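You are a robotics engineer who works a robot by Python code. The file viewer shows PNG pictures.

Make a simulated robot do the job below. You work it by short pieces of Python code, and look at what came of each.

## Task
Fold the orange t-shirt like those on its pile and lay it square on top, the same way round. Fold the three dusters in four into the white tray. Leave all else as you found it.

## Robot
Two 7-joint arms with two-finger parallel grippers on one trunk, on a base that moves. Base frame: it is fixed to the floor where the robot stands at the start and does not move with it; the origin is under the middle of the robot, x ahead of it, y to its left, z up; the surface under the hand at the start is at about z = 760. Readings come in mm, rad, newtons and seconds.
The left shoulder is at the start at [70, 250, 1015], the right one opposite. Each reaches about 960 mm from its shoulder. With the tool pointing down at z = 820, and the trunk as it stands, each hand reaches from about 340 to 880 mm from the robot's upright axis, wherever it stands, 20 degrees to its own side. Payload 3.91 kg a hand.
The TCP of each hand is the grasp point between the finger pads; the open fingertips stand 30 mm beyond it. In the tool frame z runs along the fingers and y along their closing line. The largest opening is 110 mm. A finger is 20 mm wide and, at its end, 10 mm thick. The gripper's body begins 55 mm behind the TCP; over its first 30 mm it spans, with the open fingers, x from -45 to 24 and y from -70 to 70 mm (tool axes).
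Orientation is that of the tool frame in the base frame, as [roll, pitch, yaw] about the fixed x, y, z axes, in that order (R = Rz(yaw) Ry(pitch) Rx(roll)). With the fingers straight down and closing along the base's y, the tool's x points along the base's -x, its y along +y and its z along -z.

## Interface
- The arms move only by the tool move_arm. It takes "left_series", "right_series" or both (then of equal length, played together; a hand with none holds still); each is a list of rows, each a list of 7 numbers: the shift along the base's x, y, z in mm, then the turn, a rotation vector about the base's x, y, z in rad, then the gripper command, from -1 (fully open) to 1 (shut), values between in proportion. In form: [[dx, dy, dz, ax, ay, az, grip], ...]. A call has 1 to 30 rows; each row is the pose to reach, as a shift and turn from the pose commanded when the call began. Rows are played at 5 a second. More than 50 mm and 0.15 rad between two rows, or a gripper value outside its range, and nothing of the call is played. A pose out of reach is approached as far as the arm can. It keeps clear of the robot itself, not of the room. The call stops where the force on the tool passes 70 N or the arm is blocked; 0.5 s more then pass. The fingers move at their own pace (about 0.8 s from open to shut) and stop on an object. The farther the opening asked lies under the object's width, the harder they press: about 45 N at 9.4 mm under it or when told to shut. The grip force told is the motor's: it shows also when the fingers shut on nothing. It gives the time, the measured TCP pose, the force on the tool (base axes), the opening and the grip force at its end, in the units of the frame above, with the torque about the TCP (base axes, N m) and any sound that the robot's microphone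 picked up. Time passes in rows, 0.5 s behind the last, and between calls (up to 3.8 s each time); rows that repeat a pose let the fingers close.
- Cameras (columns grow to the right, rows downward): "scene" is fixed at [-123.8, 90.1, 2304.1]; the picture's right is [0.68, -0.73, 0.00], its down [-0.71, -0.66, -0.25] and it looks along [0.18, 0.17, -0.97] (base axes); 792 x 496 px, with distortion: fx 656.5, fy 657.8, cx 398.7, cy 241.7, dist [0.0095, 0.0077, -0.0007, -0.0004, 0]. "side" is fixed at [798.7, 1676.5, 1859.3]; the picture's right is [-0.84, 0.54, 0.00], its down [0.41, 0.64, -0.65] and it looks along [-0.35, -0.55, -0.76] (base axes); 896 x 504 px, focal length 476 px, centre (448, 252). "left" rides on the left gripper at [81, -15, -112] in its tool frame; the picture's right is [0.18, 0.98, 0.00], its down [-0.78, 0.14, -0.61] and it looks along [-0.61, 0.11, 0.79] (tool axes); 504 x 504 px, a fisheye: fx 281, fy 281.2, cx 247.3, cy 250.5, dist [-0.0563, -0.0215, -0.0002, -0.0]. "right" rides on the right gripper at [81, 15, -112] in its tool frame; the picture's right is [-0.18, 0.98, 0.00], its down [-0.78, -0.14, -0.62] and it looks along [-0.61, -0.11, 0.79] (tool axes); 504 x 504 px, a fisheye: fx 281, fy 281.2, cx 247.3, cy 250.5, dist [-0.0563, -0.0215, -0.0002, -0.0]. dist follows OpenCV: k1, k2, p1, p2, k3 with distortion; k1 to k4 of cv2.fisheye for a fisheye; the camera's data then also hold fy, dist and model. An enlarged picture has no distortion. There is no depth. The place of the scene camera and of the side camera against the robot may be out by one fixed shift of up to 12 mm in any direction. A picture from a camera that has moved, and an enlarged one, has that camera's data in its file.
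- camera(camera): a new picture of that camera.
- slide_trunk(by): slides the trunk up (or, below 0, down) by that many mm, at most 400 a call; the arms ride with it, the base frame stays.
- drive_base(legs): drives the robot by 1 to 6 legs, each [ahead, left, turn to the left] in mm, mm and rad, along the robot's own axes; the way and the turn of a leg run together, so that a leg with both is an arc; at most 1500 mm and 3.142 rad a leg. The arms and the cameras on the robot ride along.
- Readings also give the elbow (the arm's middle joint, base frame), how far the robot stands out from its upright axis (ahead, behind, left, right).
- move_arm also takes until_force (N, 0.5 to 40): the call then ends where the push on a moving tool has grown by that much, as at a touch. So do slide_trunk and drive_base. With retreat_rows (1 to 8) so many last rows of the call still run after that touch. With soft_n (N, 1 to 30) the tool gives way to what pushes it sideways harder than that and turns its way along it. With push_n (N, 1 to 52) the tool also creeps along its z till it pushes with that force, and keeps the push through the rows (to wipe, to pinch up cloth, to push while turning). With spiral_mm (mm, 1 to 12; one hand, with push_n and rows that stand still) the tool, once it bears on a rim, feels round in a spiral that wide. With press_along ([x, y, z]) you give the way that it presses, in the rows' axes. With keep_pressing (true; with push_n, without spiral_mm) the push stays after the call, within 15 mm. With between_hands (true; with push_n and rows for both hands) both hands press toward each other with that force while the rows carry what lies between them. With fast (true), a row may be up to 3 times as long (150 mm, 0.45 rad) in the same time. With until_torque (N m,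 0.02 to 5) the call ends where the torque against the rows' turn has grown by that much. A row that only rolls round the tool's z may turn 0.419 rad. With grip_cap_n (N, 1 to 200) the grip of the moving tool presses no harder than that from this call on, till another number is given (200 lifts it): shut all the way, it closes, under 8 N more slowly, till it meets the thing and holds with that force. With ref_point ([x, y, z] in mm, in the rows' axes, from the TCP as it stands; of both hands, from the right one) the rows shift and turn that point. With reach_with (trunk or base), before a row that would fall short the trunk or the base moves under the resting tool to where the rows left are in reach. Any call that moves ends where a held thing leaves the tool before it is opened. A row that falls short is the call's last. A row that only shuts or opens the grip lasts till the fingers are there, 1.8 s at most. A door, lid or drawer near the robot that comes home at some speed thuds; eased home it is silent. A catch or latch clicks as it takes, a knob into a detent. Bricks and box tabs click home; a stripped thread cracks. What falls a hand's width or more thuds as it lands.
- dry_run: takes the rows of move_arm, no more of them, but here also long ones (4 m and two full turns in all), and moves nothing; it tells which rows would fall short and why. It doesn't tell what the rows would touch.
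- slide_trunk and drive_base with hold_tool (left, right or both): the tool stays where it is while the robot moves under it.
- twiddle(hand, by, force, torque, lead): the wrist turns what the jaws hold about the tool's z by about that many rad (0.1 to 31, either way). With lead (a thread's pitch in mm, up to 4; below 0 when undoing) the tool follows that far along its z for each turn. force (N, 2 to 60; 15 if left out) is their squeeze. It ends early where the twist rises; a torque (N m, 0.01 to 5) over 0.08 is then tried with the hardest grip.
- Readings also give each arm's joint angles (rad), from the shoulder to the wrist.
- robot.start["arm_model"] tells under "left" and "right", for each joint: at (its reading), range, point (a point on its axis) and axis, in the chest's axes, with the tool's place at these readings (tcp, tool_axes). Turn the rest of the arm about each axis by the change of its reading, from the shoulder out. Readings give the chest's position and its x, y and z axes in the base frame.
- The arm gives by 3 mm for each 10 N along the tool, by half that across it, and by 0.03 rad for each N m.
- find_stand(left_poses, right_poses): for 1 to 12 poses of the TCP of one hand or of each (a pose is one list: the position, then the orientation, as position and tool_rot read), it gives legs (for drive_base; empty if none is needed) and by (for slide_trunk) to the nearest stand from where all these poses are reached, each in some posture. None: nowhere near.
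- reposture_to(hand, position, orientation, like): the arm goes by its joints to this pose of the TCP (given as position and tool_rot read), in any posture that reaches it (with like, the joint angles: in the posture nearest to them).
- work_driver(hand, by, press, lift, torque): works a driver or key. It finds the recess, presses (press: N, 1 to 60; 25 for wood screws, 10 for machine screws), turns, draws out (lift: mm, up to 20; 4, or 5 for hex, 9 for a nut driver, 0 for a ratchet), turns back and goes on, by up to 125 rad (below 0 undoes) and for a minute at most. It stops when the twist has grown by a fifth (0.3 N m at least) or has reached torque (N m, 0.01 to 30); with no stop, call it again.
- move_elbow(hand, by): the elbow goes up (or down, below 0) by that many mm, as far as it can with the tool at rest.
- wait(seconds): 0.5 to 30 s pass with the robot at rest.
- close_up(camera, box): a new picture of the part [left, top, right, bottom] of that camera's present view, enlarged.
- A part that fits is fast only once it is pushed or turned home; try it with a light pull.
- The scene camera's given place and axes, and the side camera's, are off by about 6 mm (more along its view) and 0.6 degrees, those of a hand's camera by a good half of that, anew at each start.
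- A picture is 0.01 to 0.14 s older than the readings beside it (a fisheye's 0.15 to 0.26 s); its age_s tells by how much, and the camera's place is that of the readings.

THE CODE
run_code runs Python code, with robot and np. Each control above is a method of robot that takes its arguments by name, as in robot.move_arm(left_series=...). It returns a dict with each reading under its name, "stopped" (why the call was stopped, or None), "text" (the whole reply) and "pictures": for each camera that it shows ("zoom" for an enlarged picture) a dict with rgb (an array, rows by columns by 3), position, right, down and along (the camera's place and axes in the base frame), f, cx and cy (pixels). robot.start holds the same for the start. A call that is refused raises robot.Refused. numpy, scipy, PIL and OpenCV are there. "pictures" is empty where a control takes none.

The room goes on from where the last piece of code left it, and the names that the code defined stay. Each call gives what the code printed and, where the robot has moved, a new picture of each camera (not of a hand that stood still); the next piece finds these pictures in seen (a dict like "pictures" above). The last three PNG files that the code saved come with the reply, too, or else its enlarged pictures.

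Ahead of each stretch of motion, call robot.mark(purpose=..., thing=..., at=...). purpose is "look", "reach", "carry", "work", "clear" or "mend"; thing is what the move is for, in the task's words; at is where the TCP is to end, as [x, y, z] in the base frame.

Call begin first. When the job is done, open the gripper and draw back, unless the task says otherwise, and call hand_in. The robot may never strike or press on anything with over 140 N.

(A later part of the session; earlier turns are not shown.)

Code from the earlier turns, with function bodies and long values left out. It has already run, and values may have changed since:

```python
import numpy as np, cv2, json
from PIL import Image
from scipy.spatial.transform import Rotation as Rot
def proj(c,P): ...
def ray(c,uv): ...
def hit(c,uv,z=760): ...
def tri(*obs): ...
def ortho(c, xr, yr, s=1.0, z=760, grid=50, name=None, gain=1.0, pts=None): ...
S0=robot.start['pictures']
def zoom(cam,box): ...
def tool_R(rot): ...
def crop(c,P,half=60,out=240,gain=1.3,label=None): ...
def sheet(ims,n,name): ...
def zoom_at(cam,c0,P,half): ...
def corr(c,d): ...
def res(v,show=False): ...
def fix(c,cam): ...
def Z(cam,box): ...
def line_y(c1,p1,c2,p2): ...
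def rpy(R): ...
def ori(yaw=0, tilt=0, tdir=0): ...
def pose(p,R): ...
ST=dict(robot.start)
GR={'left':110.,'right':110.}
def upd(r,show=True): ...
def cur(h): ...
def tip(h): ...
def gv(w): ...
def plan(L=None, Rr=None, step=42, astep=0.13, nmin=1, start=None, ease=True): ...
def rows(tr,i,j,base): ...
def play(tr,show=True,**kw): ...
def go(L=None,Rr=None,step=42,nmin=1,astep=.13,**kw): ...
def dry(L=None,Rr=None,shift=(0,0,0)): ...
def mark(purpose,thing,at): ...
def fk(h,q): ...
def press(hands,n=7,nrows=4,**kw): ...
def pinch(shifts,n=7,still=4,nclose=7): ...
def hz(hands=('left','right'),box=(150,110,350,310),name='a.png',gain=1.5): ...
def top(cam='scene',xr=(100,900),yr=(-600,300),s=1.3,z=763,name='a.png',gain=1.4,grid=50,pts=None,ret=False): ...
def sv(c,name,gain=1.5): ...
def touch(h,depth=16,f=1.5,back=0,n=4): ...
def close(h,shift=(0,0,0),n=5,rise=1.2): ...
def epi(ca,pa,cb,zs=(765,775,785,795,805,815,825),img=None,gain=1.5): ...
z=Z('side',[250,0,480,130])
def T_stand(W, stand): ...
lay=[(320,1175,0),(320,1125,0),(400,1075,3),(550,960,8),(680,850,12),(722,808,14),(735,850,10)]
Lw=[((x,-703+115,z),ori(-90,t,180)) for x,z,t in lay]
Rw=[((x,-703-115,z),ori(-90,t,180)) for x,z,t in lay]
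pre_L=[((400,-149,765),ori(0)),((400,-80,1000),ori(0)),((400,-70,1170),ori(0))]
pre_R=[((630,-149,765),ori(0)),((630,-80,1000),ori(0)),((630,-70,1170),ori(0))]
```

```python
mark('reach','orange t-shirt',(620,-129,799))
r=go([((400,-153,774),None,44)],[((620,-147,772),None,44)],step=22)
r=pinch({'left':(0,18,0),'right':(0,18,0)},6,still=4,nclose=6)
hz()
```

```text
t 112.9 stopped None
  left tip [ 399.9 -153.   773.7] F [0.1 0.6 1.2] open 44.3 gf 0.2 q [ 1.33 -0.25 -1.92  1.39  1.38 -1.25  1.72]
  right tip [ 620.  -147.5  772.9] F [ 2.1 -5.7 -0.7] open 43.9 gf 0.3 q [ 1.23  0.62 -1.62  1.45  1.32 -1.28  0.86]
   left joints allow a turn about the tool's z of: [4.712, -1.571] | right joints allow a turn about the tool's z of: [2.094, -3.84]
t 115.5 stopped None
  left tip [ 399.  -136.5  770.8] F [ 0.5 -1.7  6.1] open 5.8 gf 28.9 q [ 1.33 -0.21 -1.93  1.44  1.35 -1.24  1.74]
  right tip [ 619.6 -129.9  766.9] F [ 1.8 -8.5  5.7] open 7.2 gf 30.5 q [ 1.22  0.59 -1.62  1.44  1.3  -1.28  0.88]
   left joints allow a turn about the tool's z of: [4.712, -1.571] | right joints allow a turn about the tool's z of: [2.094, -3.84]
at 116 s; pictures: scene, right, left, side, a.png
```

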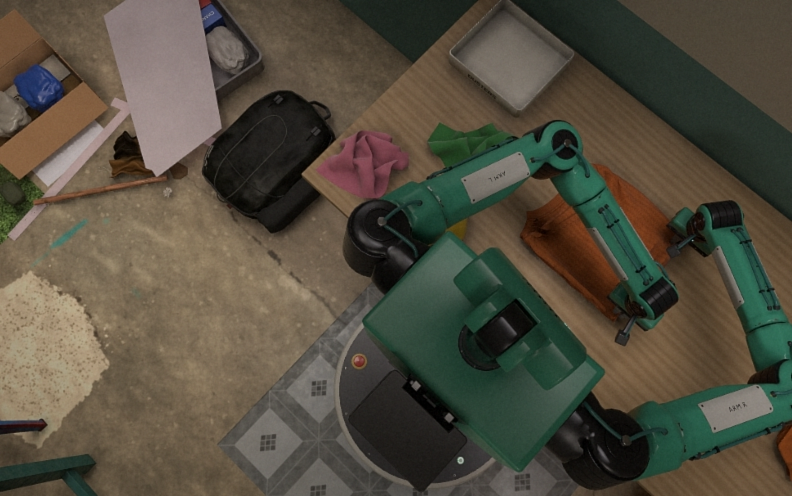

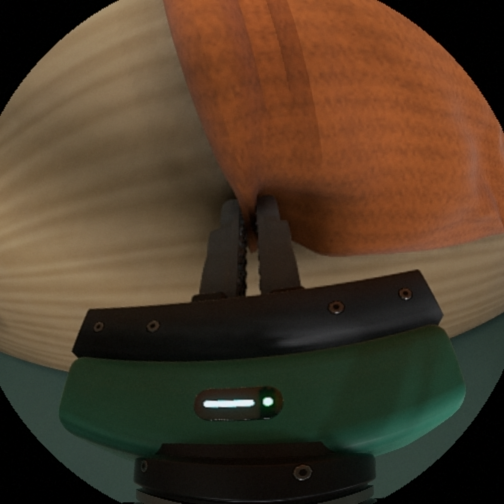

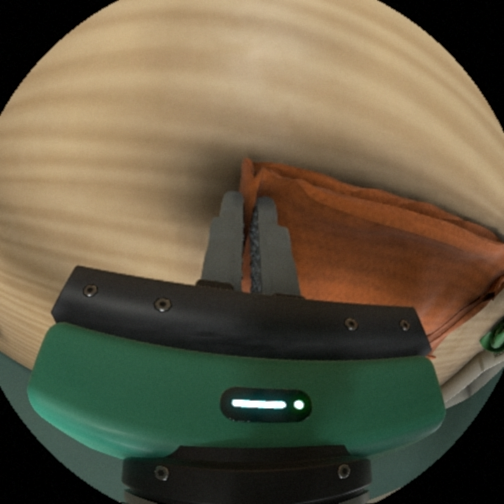

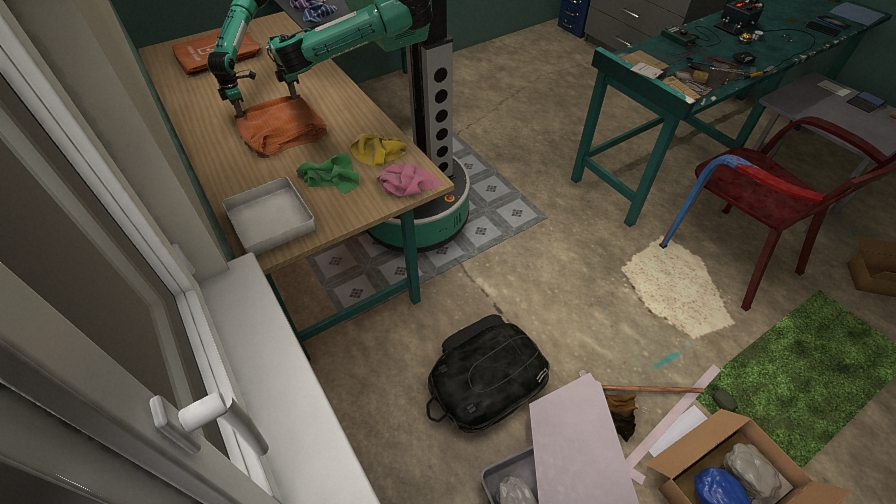

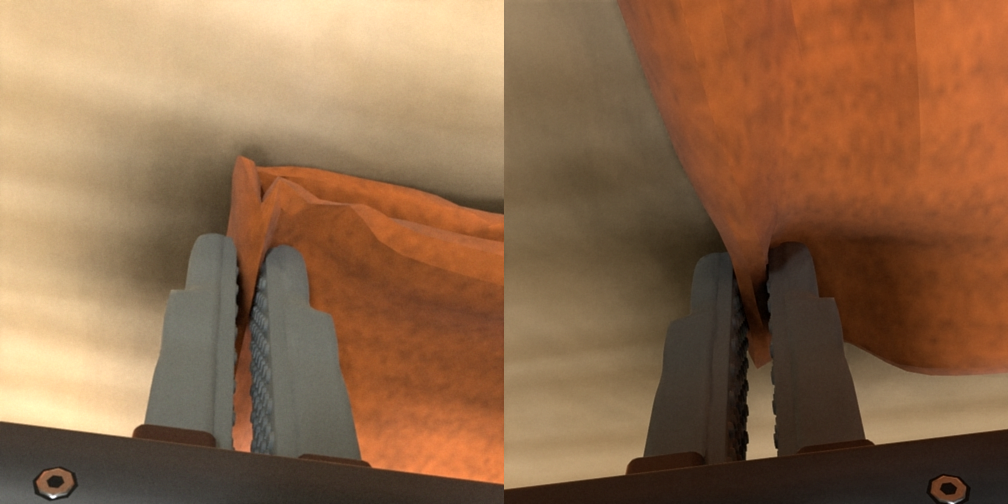

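```python
stand=(60,-385,-15,0);hw=110.5
tl=T_stand([((315,-703+hw,1168),ori(-90))],stand)[0];trr=T_stand([((315,-703-hw,1168),ori(-90))],stand)[0]
cen=(tl[0]+trr[0])/2;print(cen,tl[0],trr[0]);ang=-90+15+np.degrees(ST['robot x, y, heading'][2])
def pair(c,a,t=0,td=0):
    d=hw*np.array([np.cos(np.radians(a)),np.sin(np.radians(a)),0]);c=np.array(c,float);R=ori(a,t,td)
    return (c-d,R),(c+d,R)
W=[pair((509,-122,840),0),pair((509,-75,950),0),pair((509,-35,1060),0),pair((495,-35,1140),-6),pair((430,-85,1166),-36),pair(cen,ang)]
Lw=[w[0] for w in W];Rw=[w[1] for w in W]
d=dry(Lw,Rw)
mark('carry','orange t-shirt',(722,-813,835))
if 'every row' in d['text']:
    r=go(Lw,Rw,step=30,astep=.1)
    z=Z('side',[200,0,440,170]);sv(z,'a.png')
```

```text
[ 313.51934589 -178.65993774 1168.        ] [ 285.66767962  -71.72755403 1168.        ] [ 341.37101217 -285.59232144 1168.        ]
every row is in reach
t 125.2 stopped None
  left tip [ 286.   -70.  1165.2] F [ 0.1  0.  -0.5] open 5.4 gf 26.8 q [ 1.86 -0.08 -1.3   1.92  1.92 -1.7   0.75]
  right tip [ 341.4 -284.2 1165.5] F [ 0.4 -1.  -1.2] open 6.5 gf 28.7 q [ 1.93  1.36 -1.37  2.32  2.03 -1.91  2.36]
   left joints allow a turn about the tool's z of: [3.84, -2.967] | right joints allow a turn about the tool's z of: [0.698, -5.411]
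at 126 s; pictures: scene, right, left, side, a.png
```

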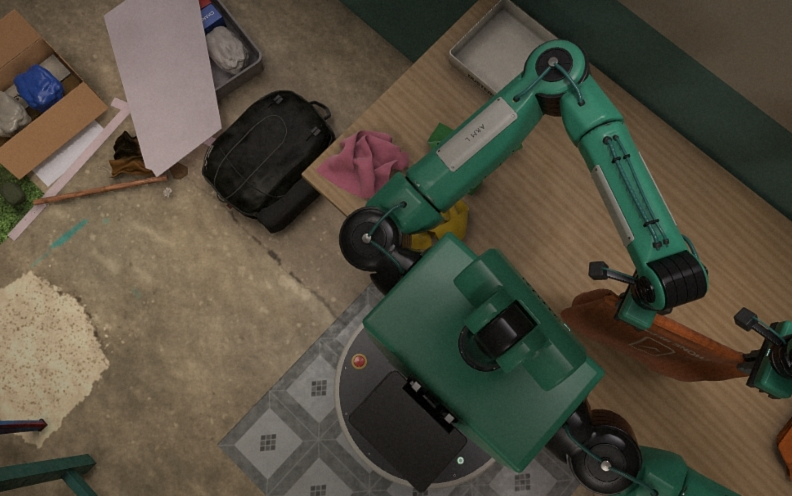

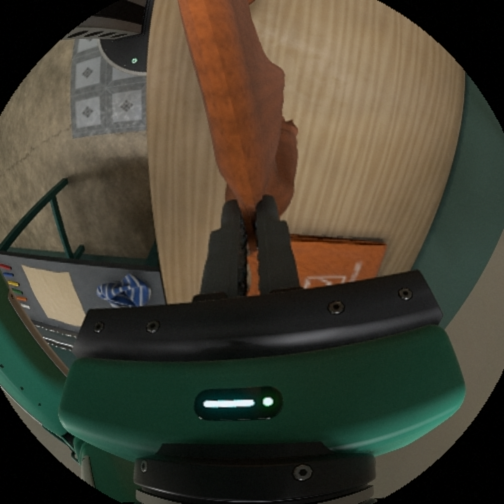

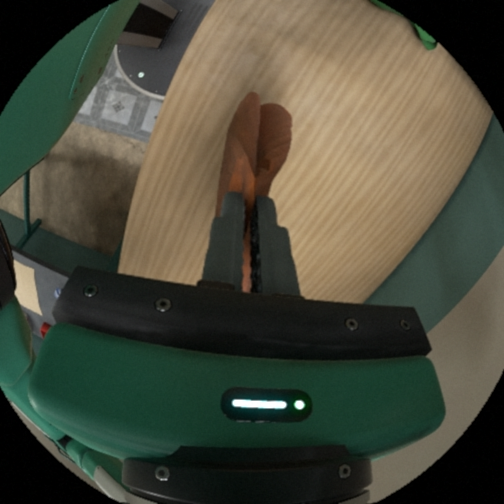

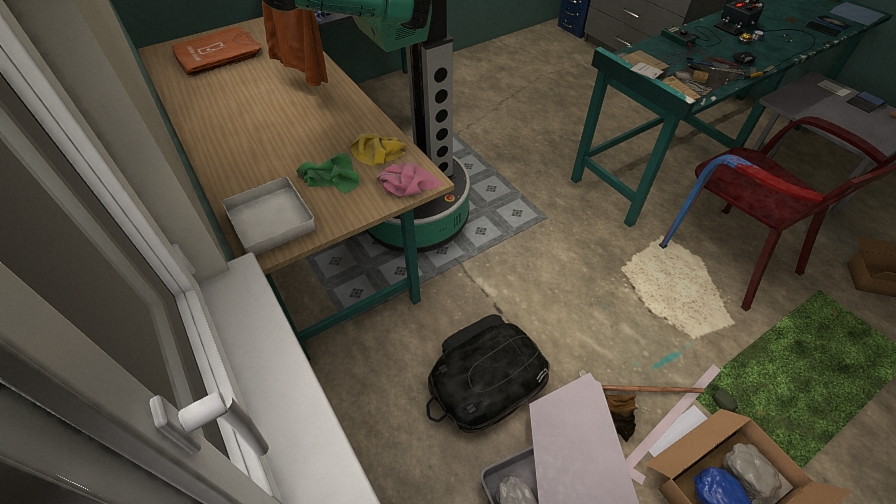

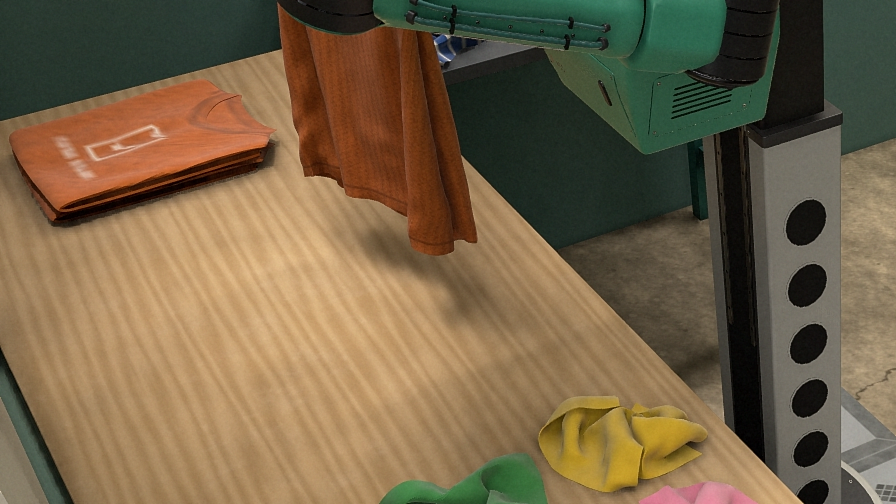

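```python
def leg_to(x,y,hdeg):
    x0,y0,h0=ST['robot x, y, heading'];th=np.radians(hdeg)-h0;c,s=np.cos(h0),np.sin(h0);d=np.array([c*(x-x0)+s*(y-y0),-s*(x-x0)+c*(y-y0)])
    if abs(th)>1e-3:
        V=np.array([[np.sin(th),-(1-np.cos(th))],[1-np.cos(th),np.sin(th)]])/th;d=np.linalg.solve(V,d)
    return [float(d[0]),float(d[1]),float(th)]
lg=leg_to(55,-385,-15);print(lg)
r=upd(robot.drive_base(legs=[lg]));print(r['robot x, y, heading'])
z=Z('side',[160,0,340,100]);sv(z,'a.png',1.8)
```

```text
[128.41480976473818, -437.86099303953694, -0.2547993877991494]
t 130.1 stopped None
  left tip [ 311.7 -581.8 1166.2] F [ 0.6 -0.5 -0.2] open 5.4 gf 26.9 q [ 1.86 -0.08 -1.3   1.92  1.92 -1.7   0.75]
  right tip [ 311.1 -803.4 1165.9] F [ 0.2 -1.2 -1.3] open 6.5 gf 28.8 q [ 1.93  1.36 -1.37  2.32  2.03 -1.91  2.36]
[60.1, -375.7, -0.261]
at 130 s; pictures: scene, right, left, side, a.png
```

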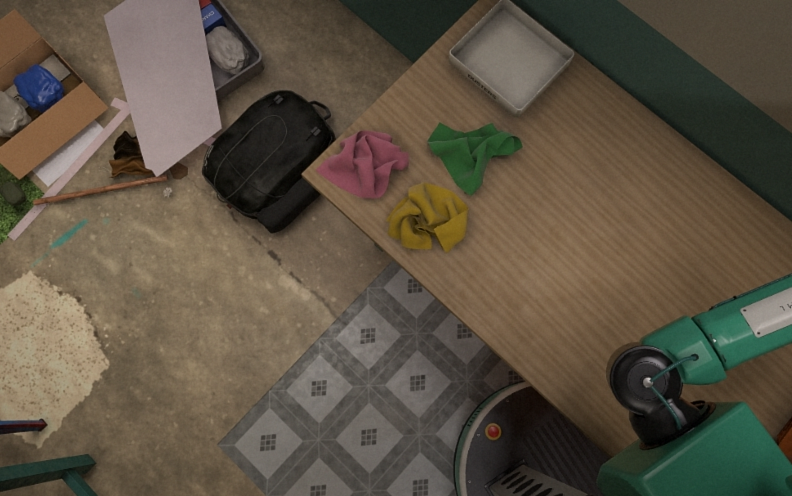

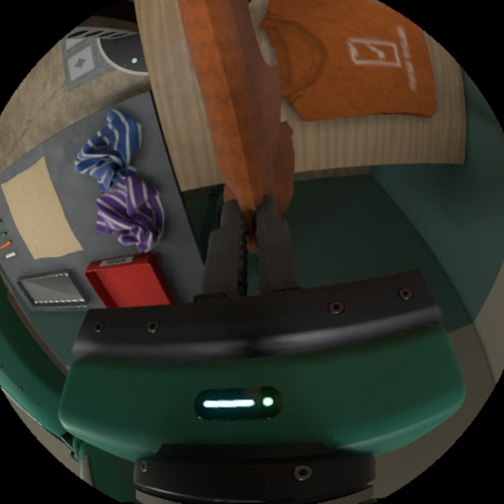

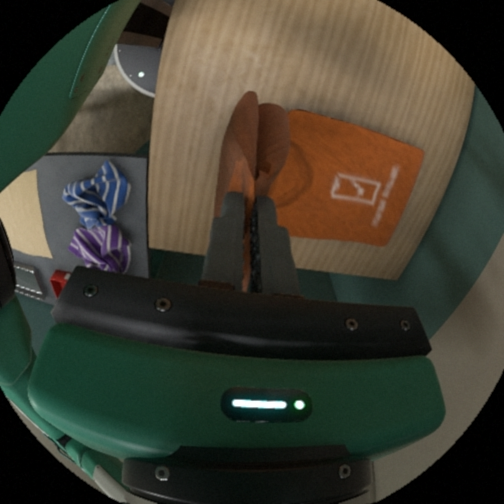

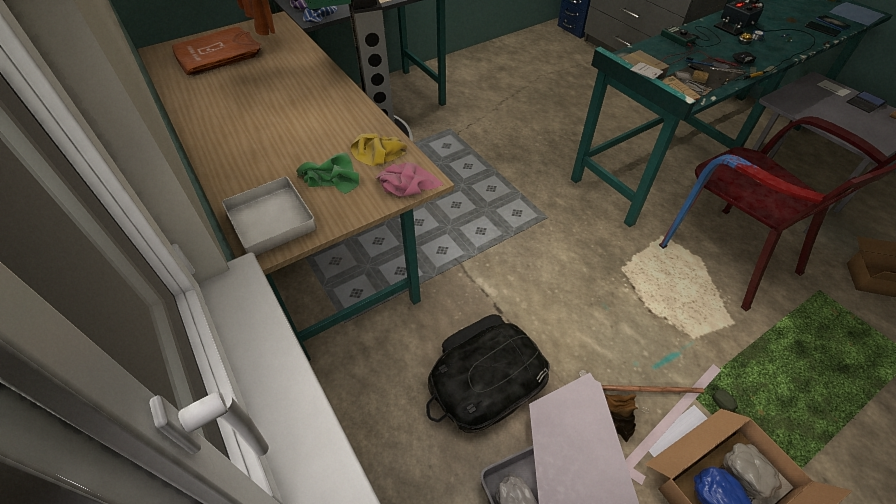

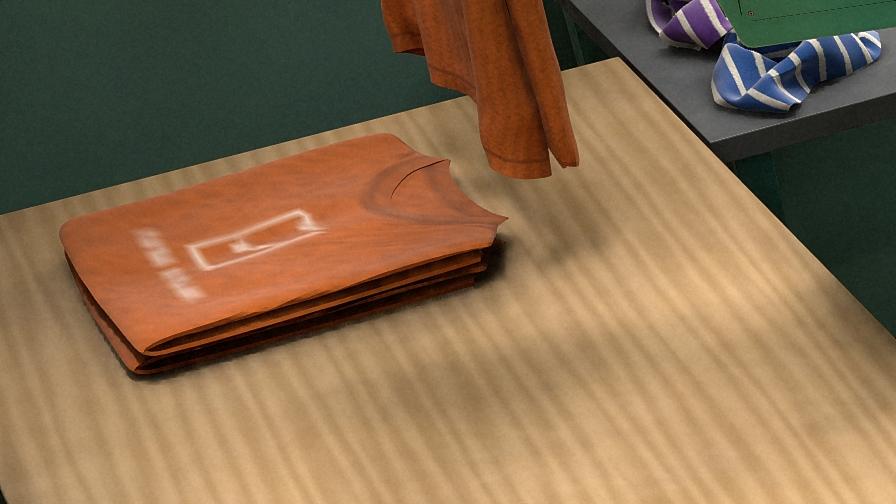

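```python
zl=zoom('left',[200,60,470,300]);zr=zoom('right',[220,0,480,200])
ortho(zl,(250,800),(-900,-480),1.5,z=790,name='a.png',gain=1.2)
ortho(zr,(250,800),(-900,-480),1.5,z=790,name='b.png',gain=1.4)
for p in[(520,178),(572,167),(400,52)]:
    d=ray(z,p);print([ (z['position']+d*(yy-z['position'][1])/d[1]).round() for yy in(-550,-580,-610,-800,-830)])
```

```text
[array([ 357., -550.,  850.]), array([ 351., -580.,  836.]), array([ 345., -610.,  823.]), array([ 306., -800.,  737.]), array([ 300., -830.,  723.])]
[array([ 309., -550.,  848.]), array([ 303., -580.,  834.]), array([ 296., -610.,  820.]), array([ 253., -800.,  734.]), array([ 247., -830.,  720.])]
[array([ 423., -550.,  976.]), array([ 418., -580.,  964.]), array([ 413., -610.,  952.]), array([ 380., -800.,  877.]), array([ 375., -830.,  865.])]
at 132 s; pictures: a.png, b.png
```

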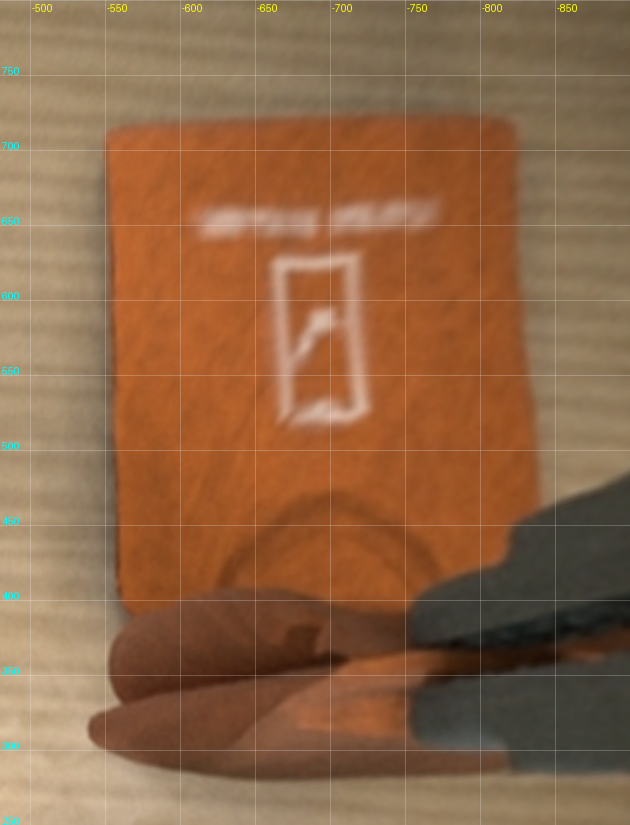

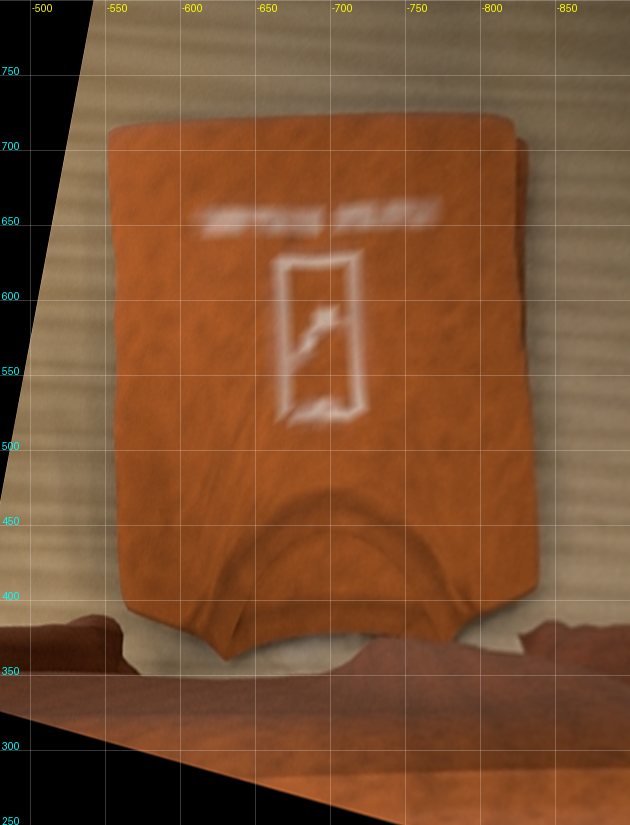

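```python
hw=110.7
def lp(x,y,z,a=0,t=0):
    d=hw*np.array([np.sin(np.radians(a)),-np.cos(np.radians(a)),0]);c=np.array([x,y,z],float);R=ori(-90+a,t,180)
    return (c-d,R),(c+d,R)
W=[lp(316,-694,1135),lp(348,-695,1108,1),lp(415,-695,1097,2,3),lp(470,-693,1050,2,5)]
mark('carry','orange t-shirt',(724,-796,837))
r=go([w[0] for w in W],[w[1] for w in W],step=22)
z=Z('side',[160,0,340,100]);sv(z,'a.png',1.8)
```

```text
t 136.4 stopped None
  left tip [ 467.  -585.2 1049.6] F [ 0.1 -0.5 -0.4] open 4.7 gf 45.3 q [ 1.63  0.12 -1.49  1.76  1.72 -1.62  0.38]
  right tip [ 474.4 -805.8 1048.6] F [-0.2 -1.4 -0.7] open 6.5 gf 28.0 q [ 1.68  1.04 -1.55  1.96  1.71 -1.71  2.21]
   left joints allow a turn about the tool's z of: [3.316, -3.316] | right joints allow a turn about the tool's z of: [0.698, -5.061]
at 137 s; pictures: scene, right, left, side, a.png
```

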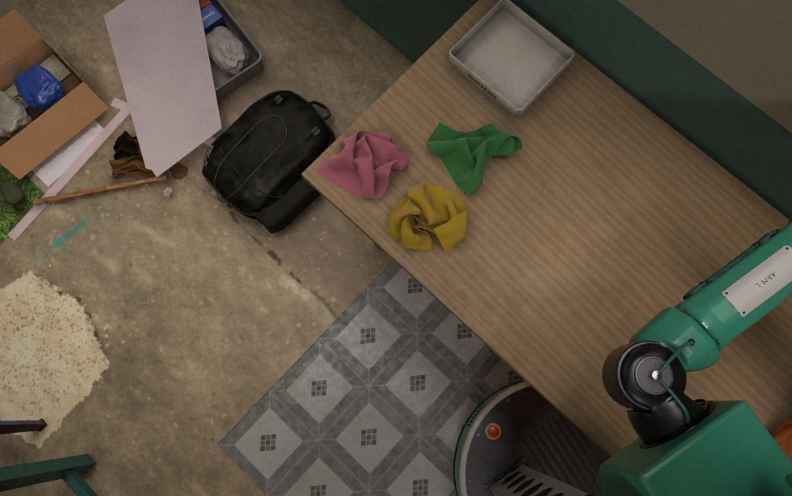

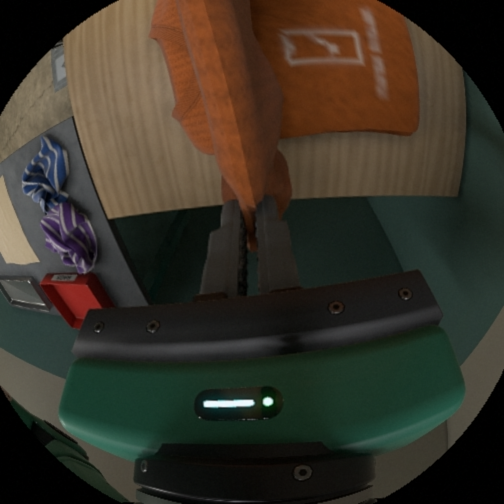

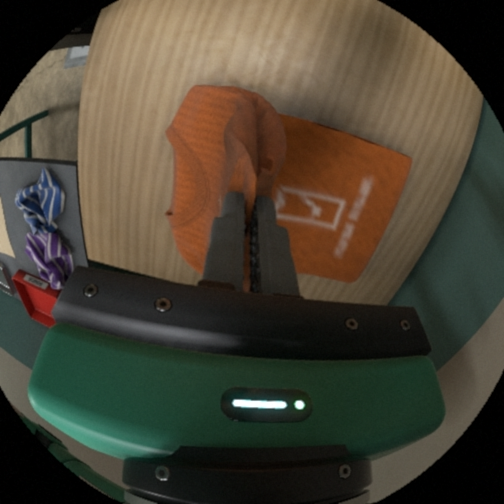

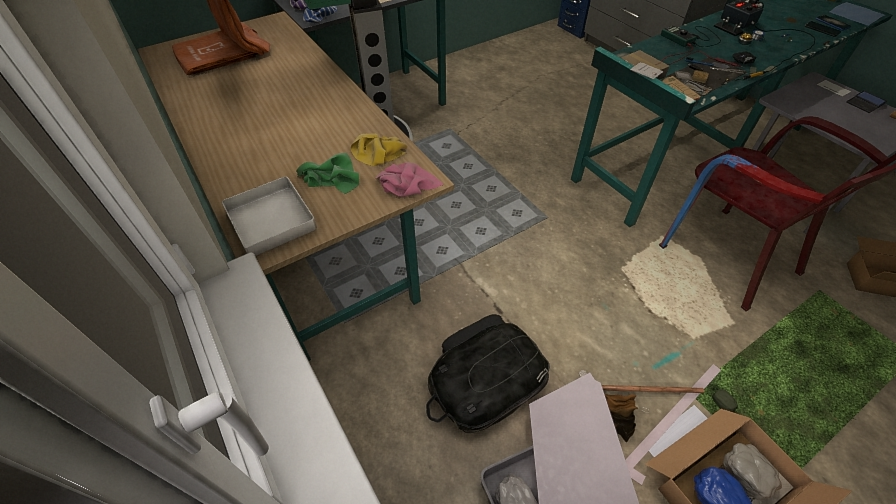

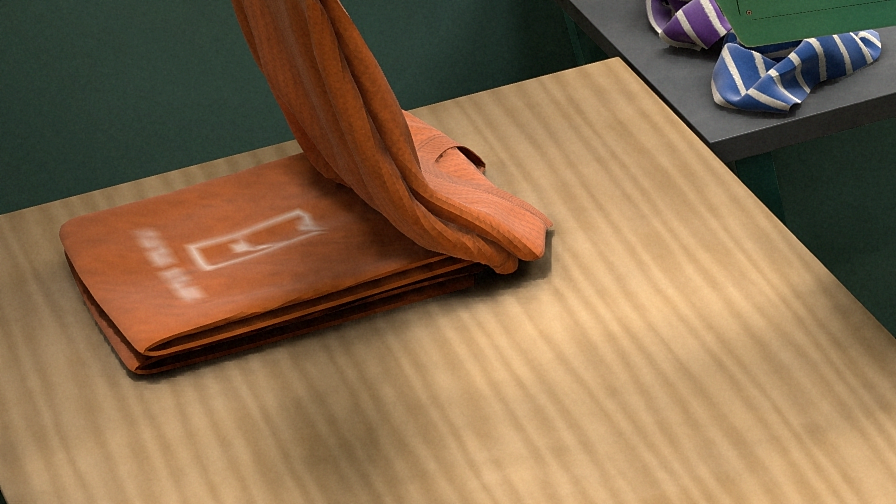

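```python
W=[lp(560,-690,968,2,8),lp(640,-687,890,2,12),lp(698,-686,832,2,15)]
r=go([w[0] for w in W],[w[1] for w in W],step=24)
z=Z('side',[160,10,300,89]);sv(z,'a.png',1.8)
```

```text
t 140.6 stopped None
  left tip [ 693.9 -575.   831.5] F [-0.5 -0.3 -0.3] open 4.7 gf 45.1 q [ 1.32  0.04 -1.58  0.86  1.63 -1.51 -0.47]
  right tip [ 701.8 -796.5  832.4] F [-1.  -1.1 -0.4] open 6.5 gf 28.1 q [ 1.38  0.32 -1.67  0.75  1.61 -1.58  1.7 ]
   left joints allow a turn about the tool's z of: [2.443, -3.491] | right joints allow a turn about the tool's z of: [1.222, -4.538]
at 141 s; pictures: scene, right, left, side, a.png
```

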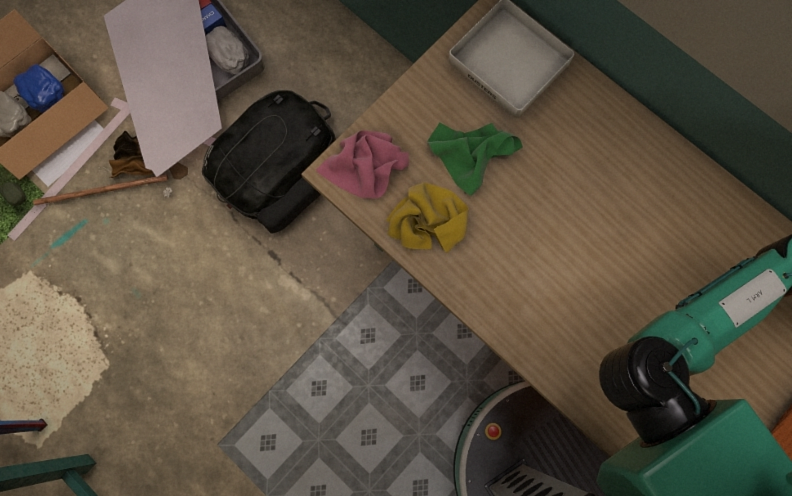

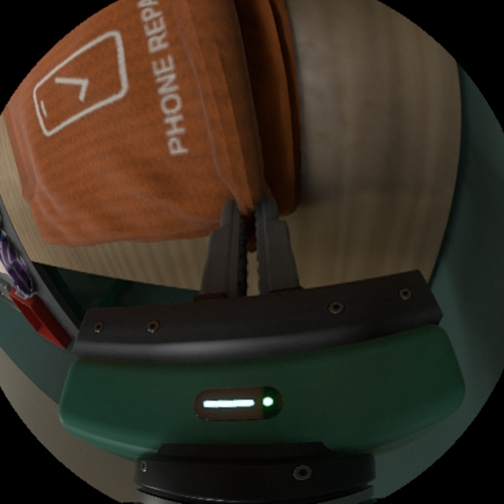

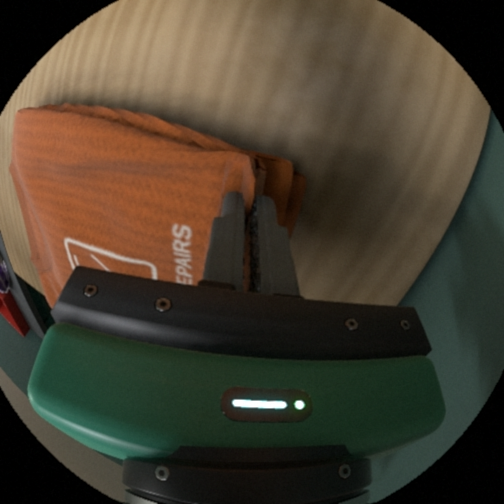

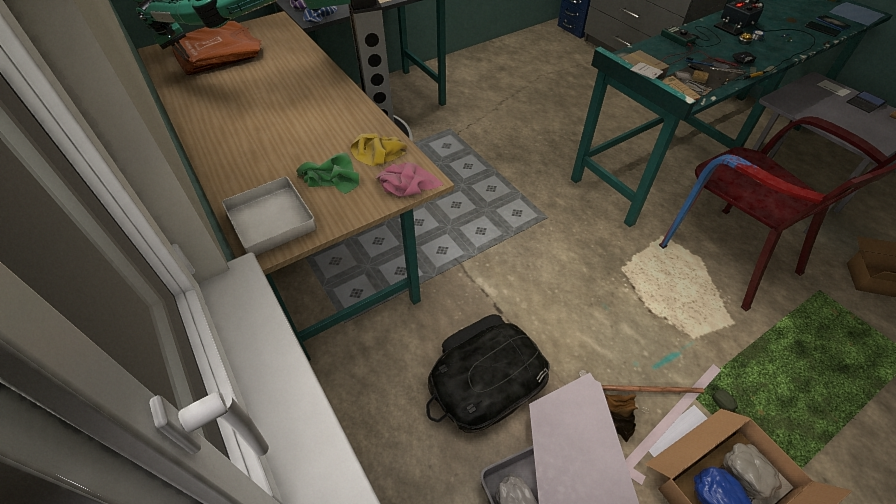

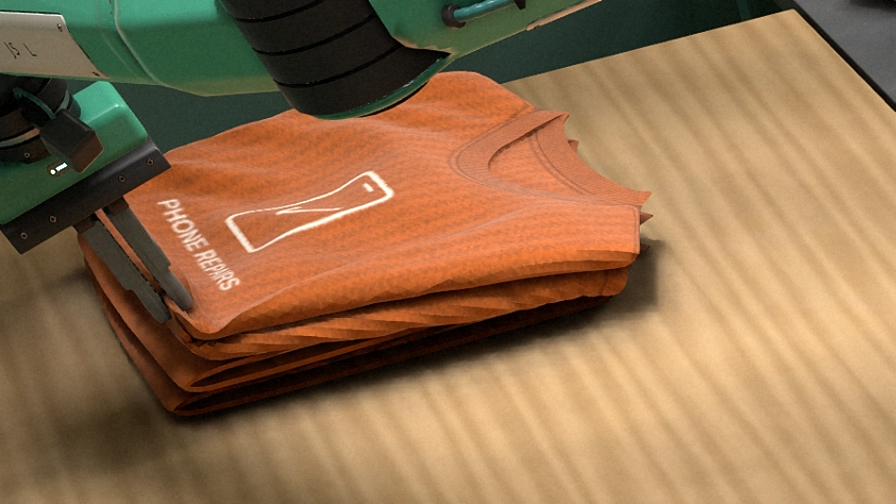

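```python
pile=[(714,-553),(724,-822),(410,-838),(372,-783),(360,-630),(396,-562)]
ortho(seen['left'],(250,800),(-900,-450),1.4,z=805,name='a.png',gain=1.2,pts=pile)
ortho(seen['right'],(250,800),(-900,-450),1.4,z=805,name='b.png',gain=1.4,pts=pile)
```

```text
at 141 s; pictures: a.png, b.png
```

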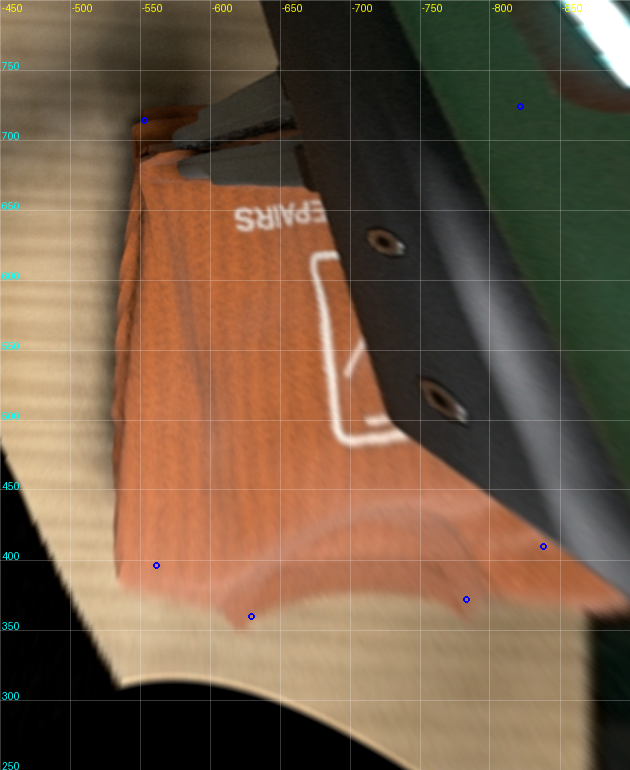

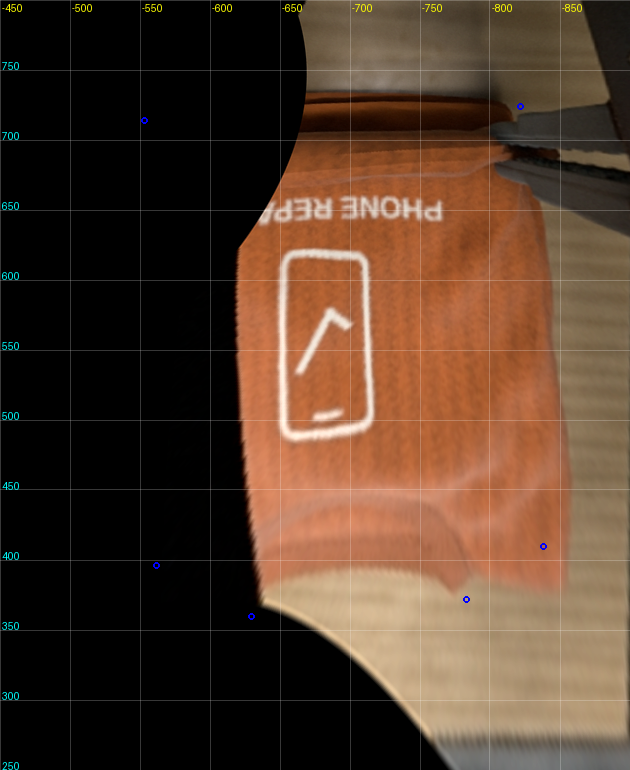

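```python
W=[lp(713,-686,812,2,18),lp(718,-686,806,2,20)]
r=go([w[0] for w in W],[w[1] for w in W],step=14)
mark('clear','orange t-shirt',(640,-760,950))
W=[(lp(722,-686,807,2,19),26),(lp(730,-686,825,2,14),34),(lp(715,-680,875,2,5),40),(lp(600,-620,930,10,0),50)]
r=go([(*w[0],g) for w,g in W],[(*w[1],g) for w,g in W],step=28,nmin=11)
z=Z('side',[160,10,300,89]);sv(z,'a.png',1.8)
```

```text
t 141.8 stopped None
  left tip [ 712.5 -575.4  810.1] F [-4.8 -0.6  9.7] open 5.4 gf 45.0 q [ 1.29 -0.1  -1.55  0.51  1.66 -1.57 -0.69]
  right tip [ 719.  -796.6  811.7] F [-2.6 -0.9  6.2] open 6.8 gf 30.3 q [ 1.32  0.04 -1.66  0.18  1.58 -1.64  1.42]
   right hand out of reach, approached as far as the arm can: row 3 (row 3: the arm is stretched; short by 5.0 mm and 0.017 rad) | left joints allow a turn about the tool's z of: [2.269, -3.665] | right joints allow a turn about the tool's z of: [1.571, -4.363]
t 143.3 stopped None
  left tip [ 722.7 -575.2  805.2] F [0.3 0.4 0.5] open 28.4 gf 0.0 q [ 1.29 -0.09 -1.57  0.53  1.63 -1.54 -0.66]
  right tip [ 725.  -796.6  807.9] F [-0.5 -1.5  0. ] open 28.1 gf 0.2 q [ 1.32  0.04 -1.65  0.17  1.58 -1.62  1.42]
   right hand out of reach, approached as far as the arm can: row 1 (row 1: the arm is stretched; short by 7.0 mm and 0.017 rad) | left joints allow a turn about the tool's z of: [2.269, -3.665] | right joints allow a turn about the tool's z of: [1.571, -4.363]
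at 143 s; pictures: scene, right, left, side, a.png
```

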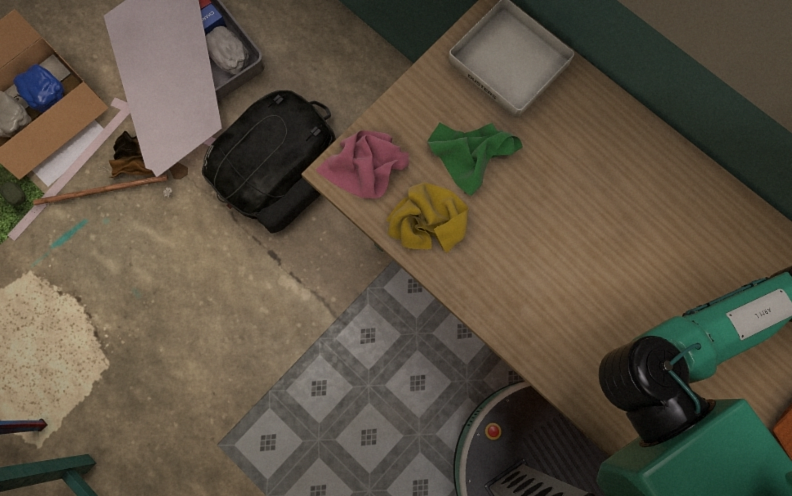

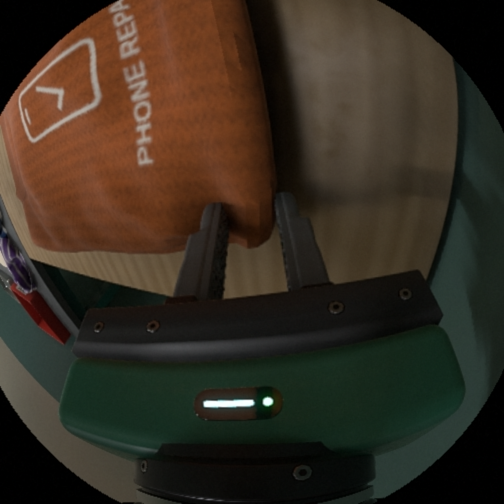

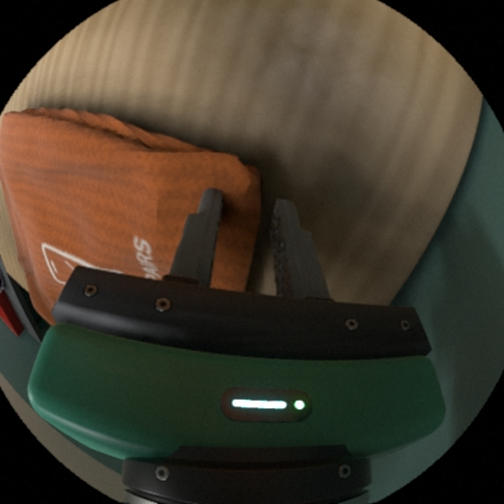

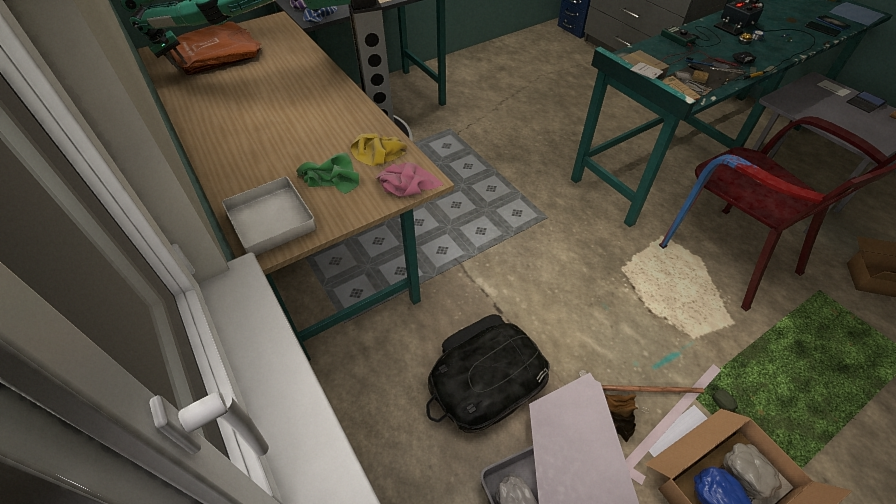

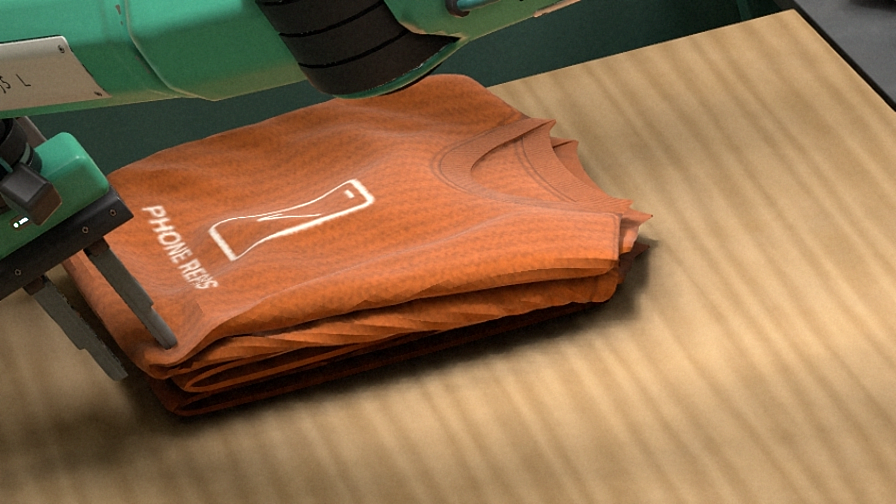

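```python
GR['left']=GR['right']=28.
_play=play
def play(tr,show=True,**kw):
    N=len(next(iter(tr.values()))[0]);base={h:cur(h) for h in tr};nc=int(np.ceil(N/30));cut=np.linspace(0,N,nc+1).round().astype(int)
    for i,j in zip(cut[:-1],cut[1:]):
        r=robot.move_arm(**rows(tr,i,j,base),**kw);bad=bool(r['stopped']) or 'out of reach' in r['text'];upd(r,show and (j==N or bad))
        for h in tr:GR[h]=float(tr[h][2][j-1]);base[h]=(tr[h][0][j-1],tr[h][1][j-1].as_matrix())
        if bad:
            for h in tr:
                if r[h+'_grasp_force']<5:GR[h]=r[h+'_opening']
                else:GR[h]=0.
            r['bad']=True;break
    return r
mark('clear','orange t-shirt',(560,-720,975))
W=[(lp(722,-686,832,2,12),32),(lp(700,-680,885,2,4),40),(lp(560,-620,945,15,0),50)]
r=go([(*w[0],g) for w,g in W],[(*w[1],g) for w,g in W],step=32)
z=Z('side',[160,10,300,89]);sv(z,'a.png',1.8)
```

```text
t 146.8 stopped None
  left tip [ 530.7 -514.1  945.1] F [0.  0.4 0.2] open 50.4 gf 0.0 q [ 1.52  0.33 -1.64  1.86  1.5  -1.5   0.48]
  right tip [ 584.7 -725.8  946.2] F [ 0.2 -2.7 -0.6] open 49.7 gf 0.1 q [ 1.55  0.73 -1.66  1.74  1.53 -1.47  2.06]
   left joints allow a turn about the tool's z of: [3.491, -2.443] | right joints allow a turn about the tool's z of: [0.873, -5.061]
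at 147 s; pictures: scene, right, left, side, a.png
```

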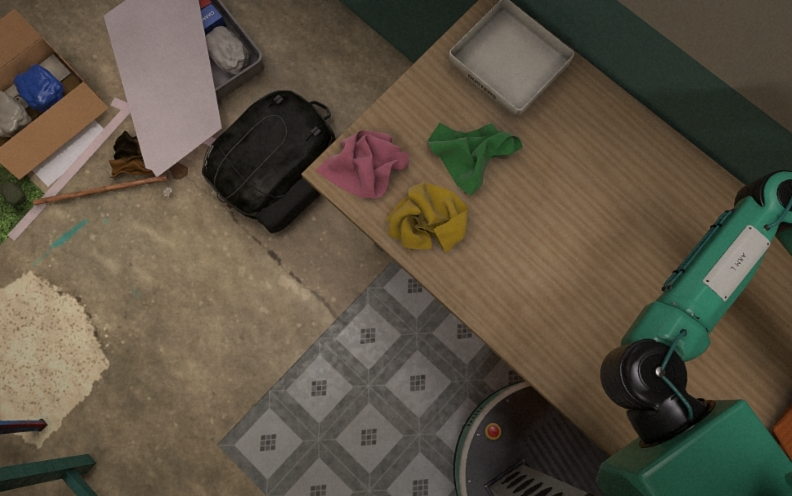

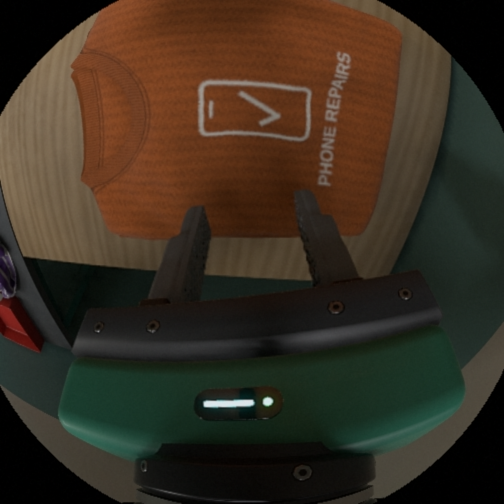

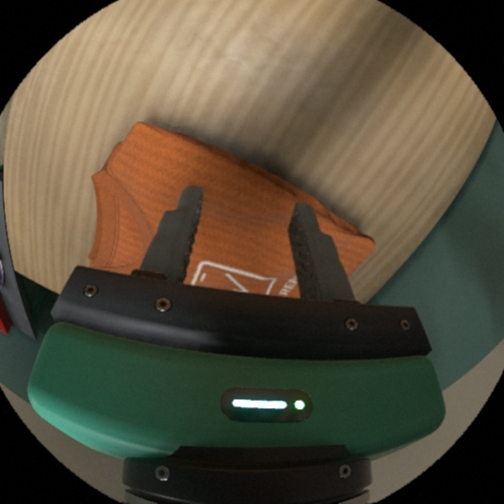

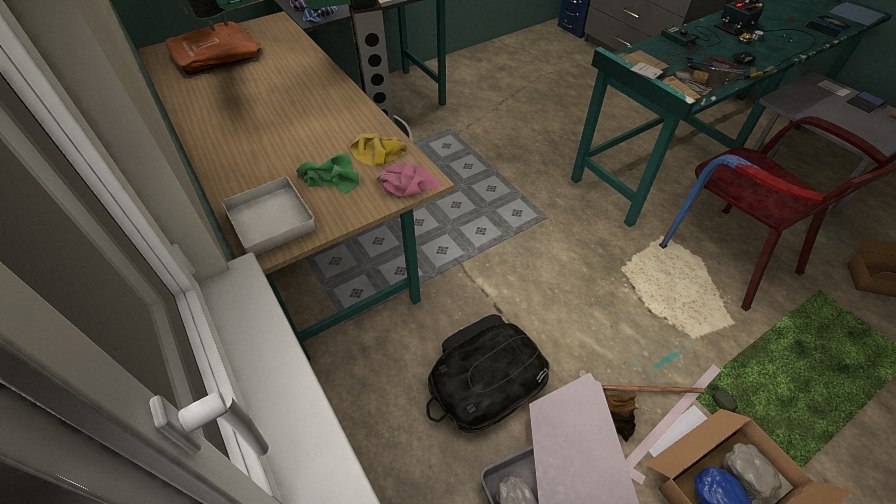

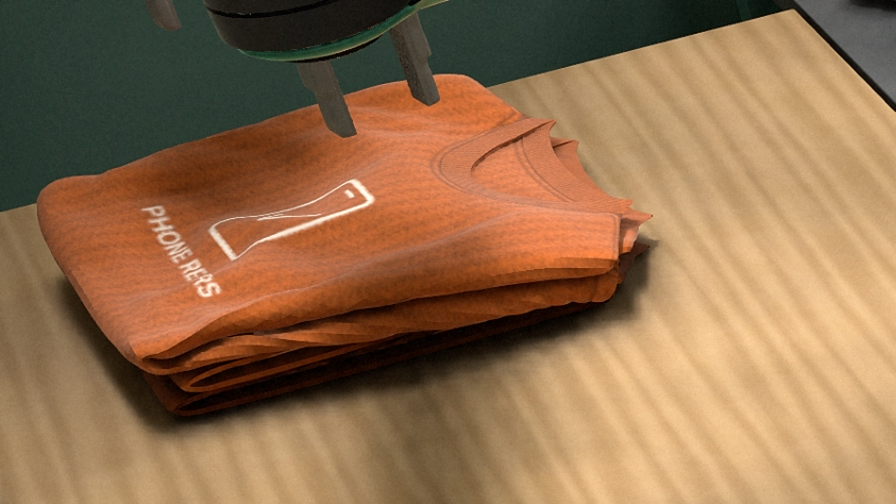

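```python
ortho(seen['left'],(250,800),(-900,-450),1.4,z=815,name='a.png',gain=1.2,pts=pile)
ortho(seen['right'],(250,800),(-900,-450),1.4,z=815,name='b.png',gain=1.4,pts=pile)
```

```text
at 147 s; pictures: a.png, b.png
```

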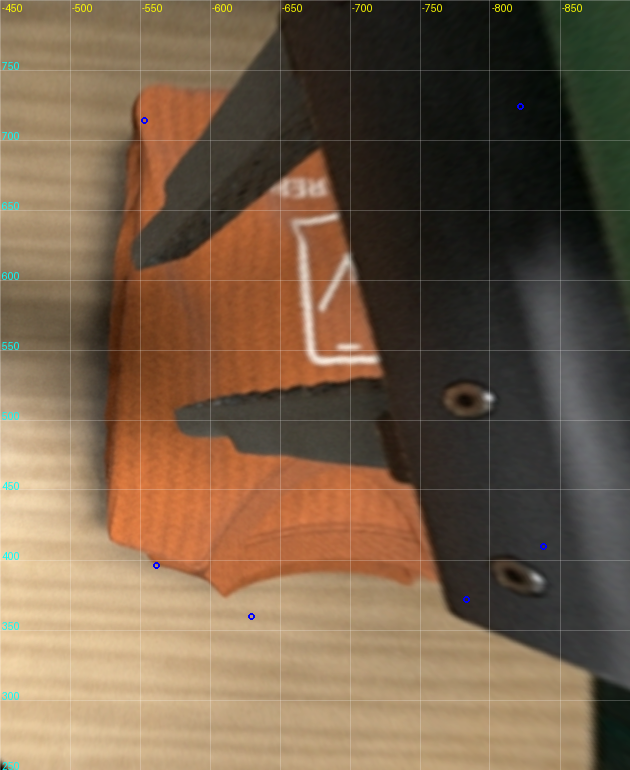

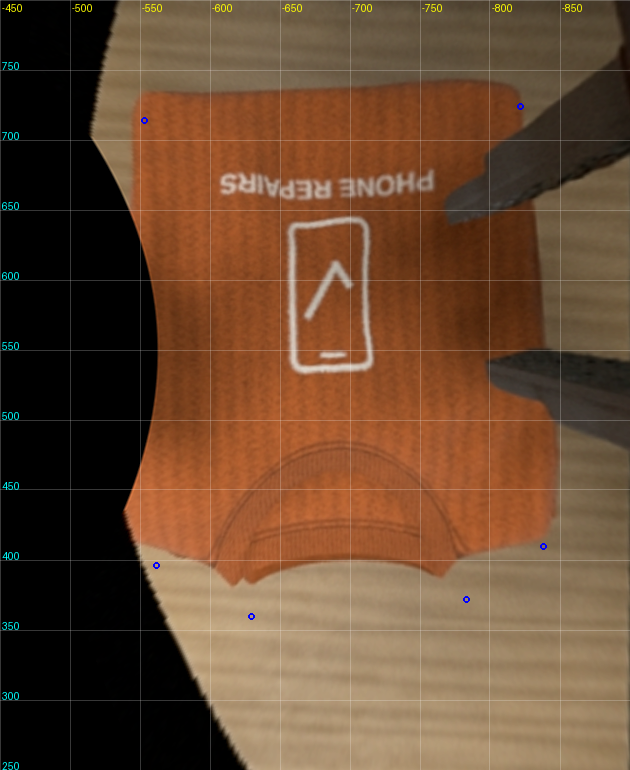

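```python
cr=seen['right'];cl=seen['left']
def at(c,x,y,zz=815): return proj(c,np.array([x,y,zz],float))
for nm,a,b in[('phone near-left',(542,-671),(538,-660)),('phone far-left',(641,-660),(639,-657)),('collar tip',(374,-611),(381,-616)),('far-left corner',(738,-552),(734,-550)),('neck',(468,-660),(476,-660))]:
    p,e=tri((cl,at(cl,*a)),(cr,at(cr,*b)));print(nm,p.round(),np.round(e,1))
for nm,a,b in[('phone near-left',(372,198),(538,-660)),('phone near-right',(357,180),(540,-714)),('phone far-left',(234,258),(639,-657)),('phone far-right',(210,226),(643,-710)),('right shoulder',(462,76),(415,-843))]:
    d=ray(z,a);print(nm,(z['position']+d*(b[1]-8-z['position'][1])/d[1]).round())
```

```text
phone near-left [ 540. -659.  829.] [0.1 0.1]
phone far-left [ 638. -657.  819.] [0.4 0.4]
collar tip [ 372. -616.  806.] [2.1 2.1]
far-left corner [ 733. -551.  819.] [1.3 1.3]
neck [ 471. -661.  811.] [3.5 3.5]
phone near-left [ 539. -668.  827.]
phone near-right [ 538. -722.  818.]
phone far-left [ 641. -665.  813.]
phone far-right [ 644. -718.  814.]
right shoulder [ 425. -851.  815.]
at 147 s; pictures: none, as the robot has not moved
```

```python
def pair_views(P,hs=42,hd=30,name='a.png',gs=1.7,gd=1.6):
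    a=fix(zoom_at('scene',fix(S0['scene'],'scene'),P,hs),'scene');b=fix(zoom_at('side',fix(S0['side'],'side'),P,hd),'side')
    A=Image.fromarray(np.clip(a['rgb']*gs,0,255).astype(np.uint8));B=Image.fromarray(np.clip(b['rgb']*gd,0,255).astype(np.uint8))
    S=Image.new('RGB',(896,1008));S.paste(A,(0,0));S.paste(B,(0,504));S.save(name);return a,b
Gv=pair_views((455,390,775),44,28,'a.png');Yv=pair_views((262,335,775),44,28,'b.png');Pv=pair_views((262,560,775),44,28,'c.png')
```

```text
at 147 s; pictures: a.png, b.png, c.png
```

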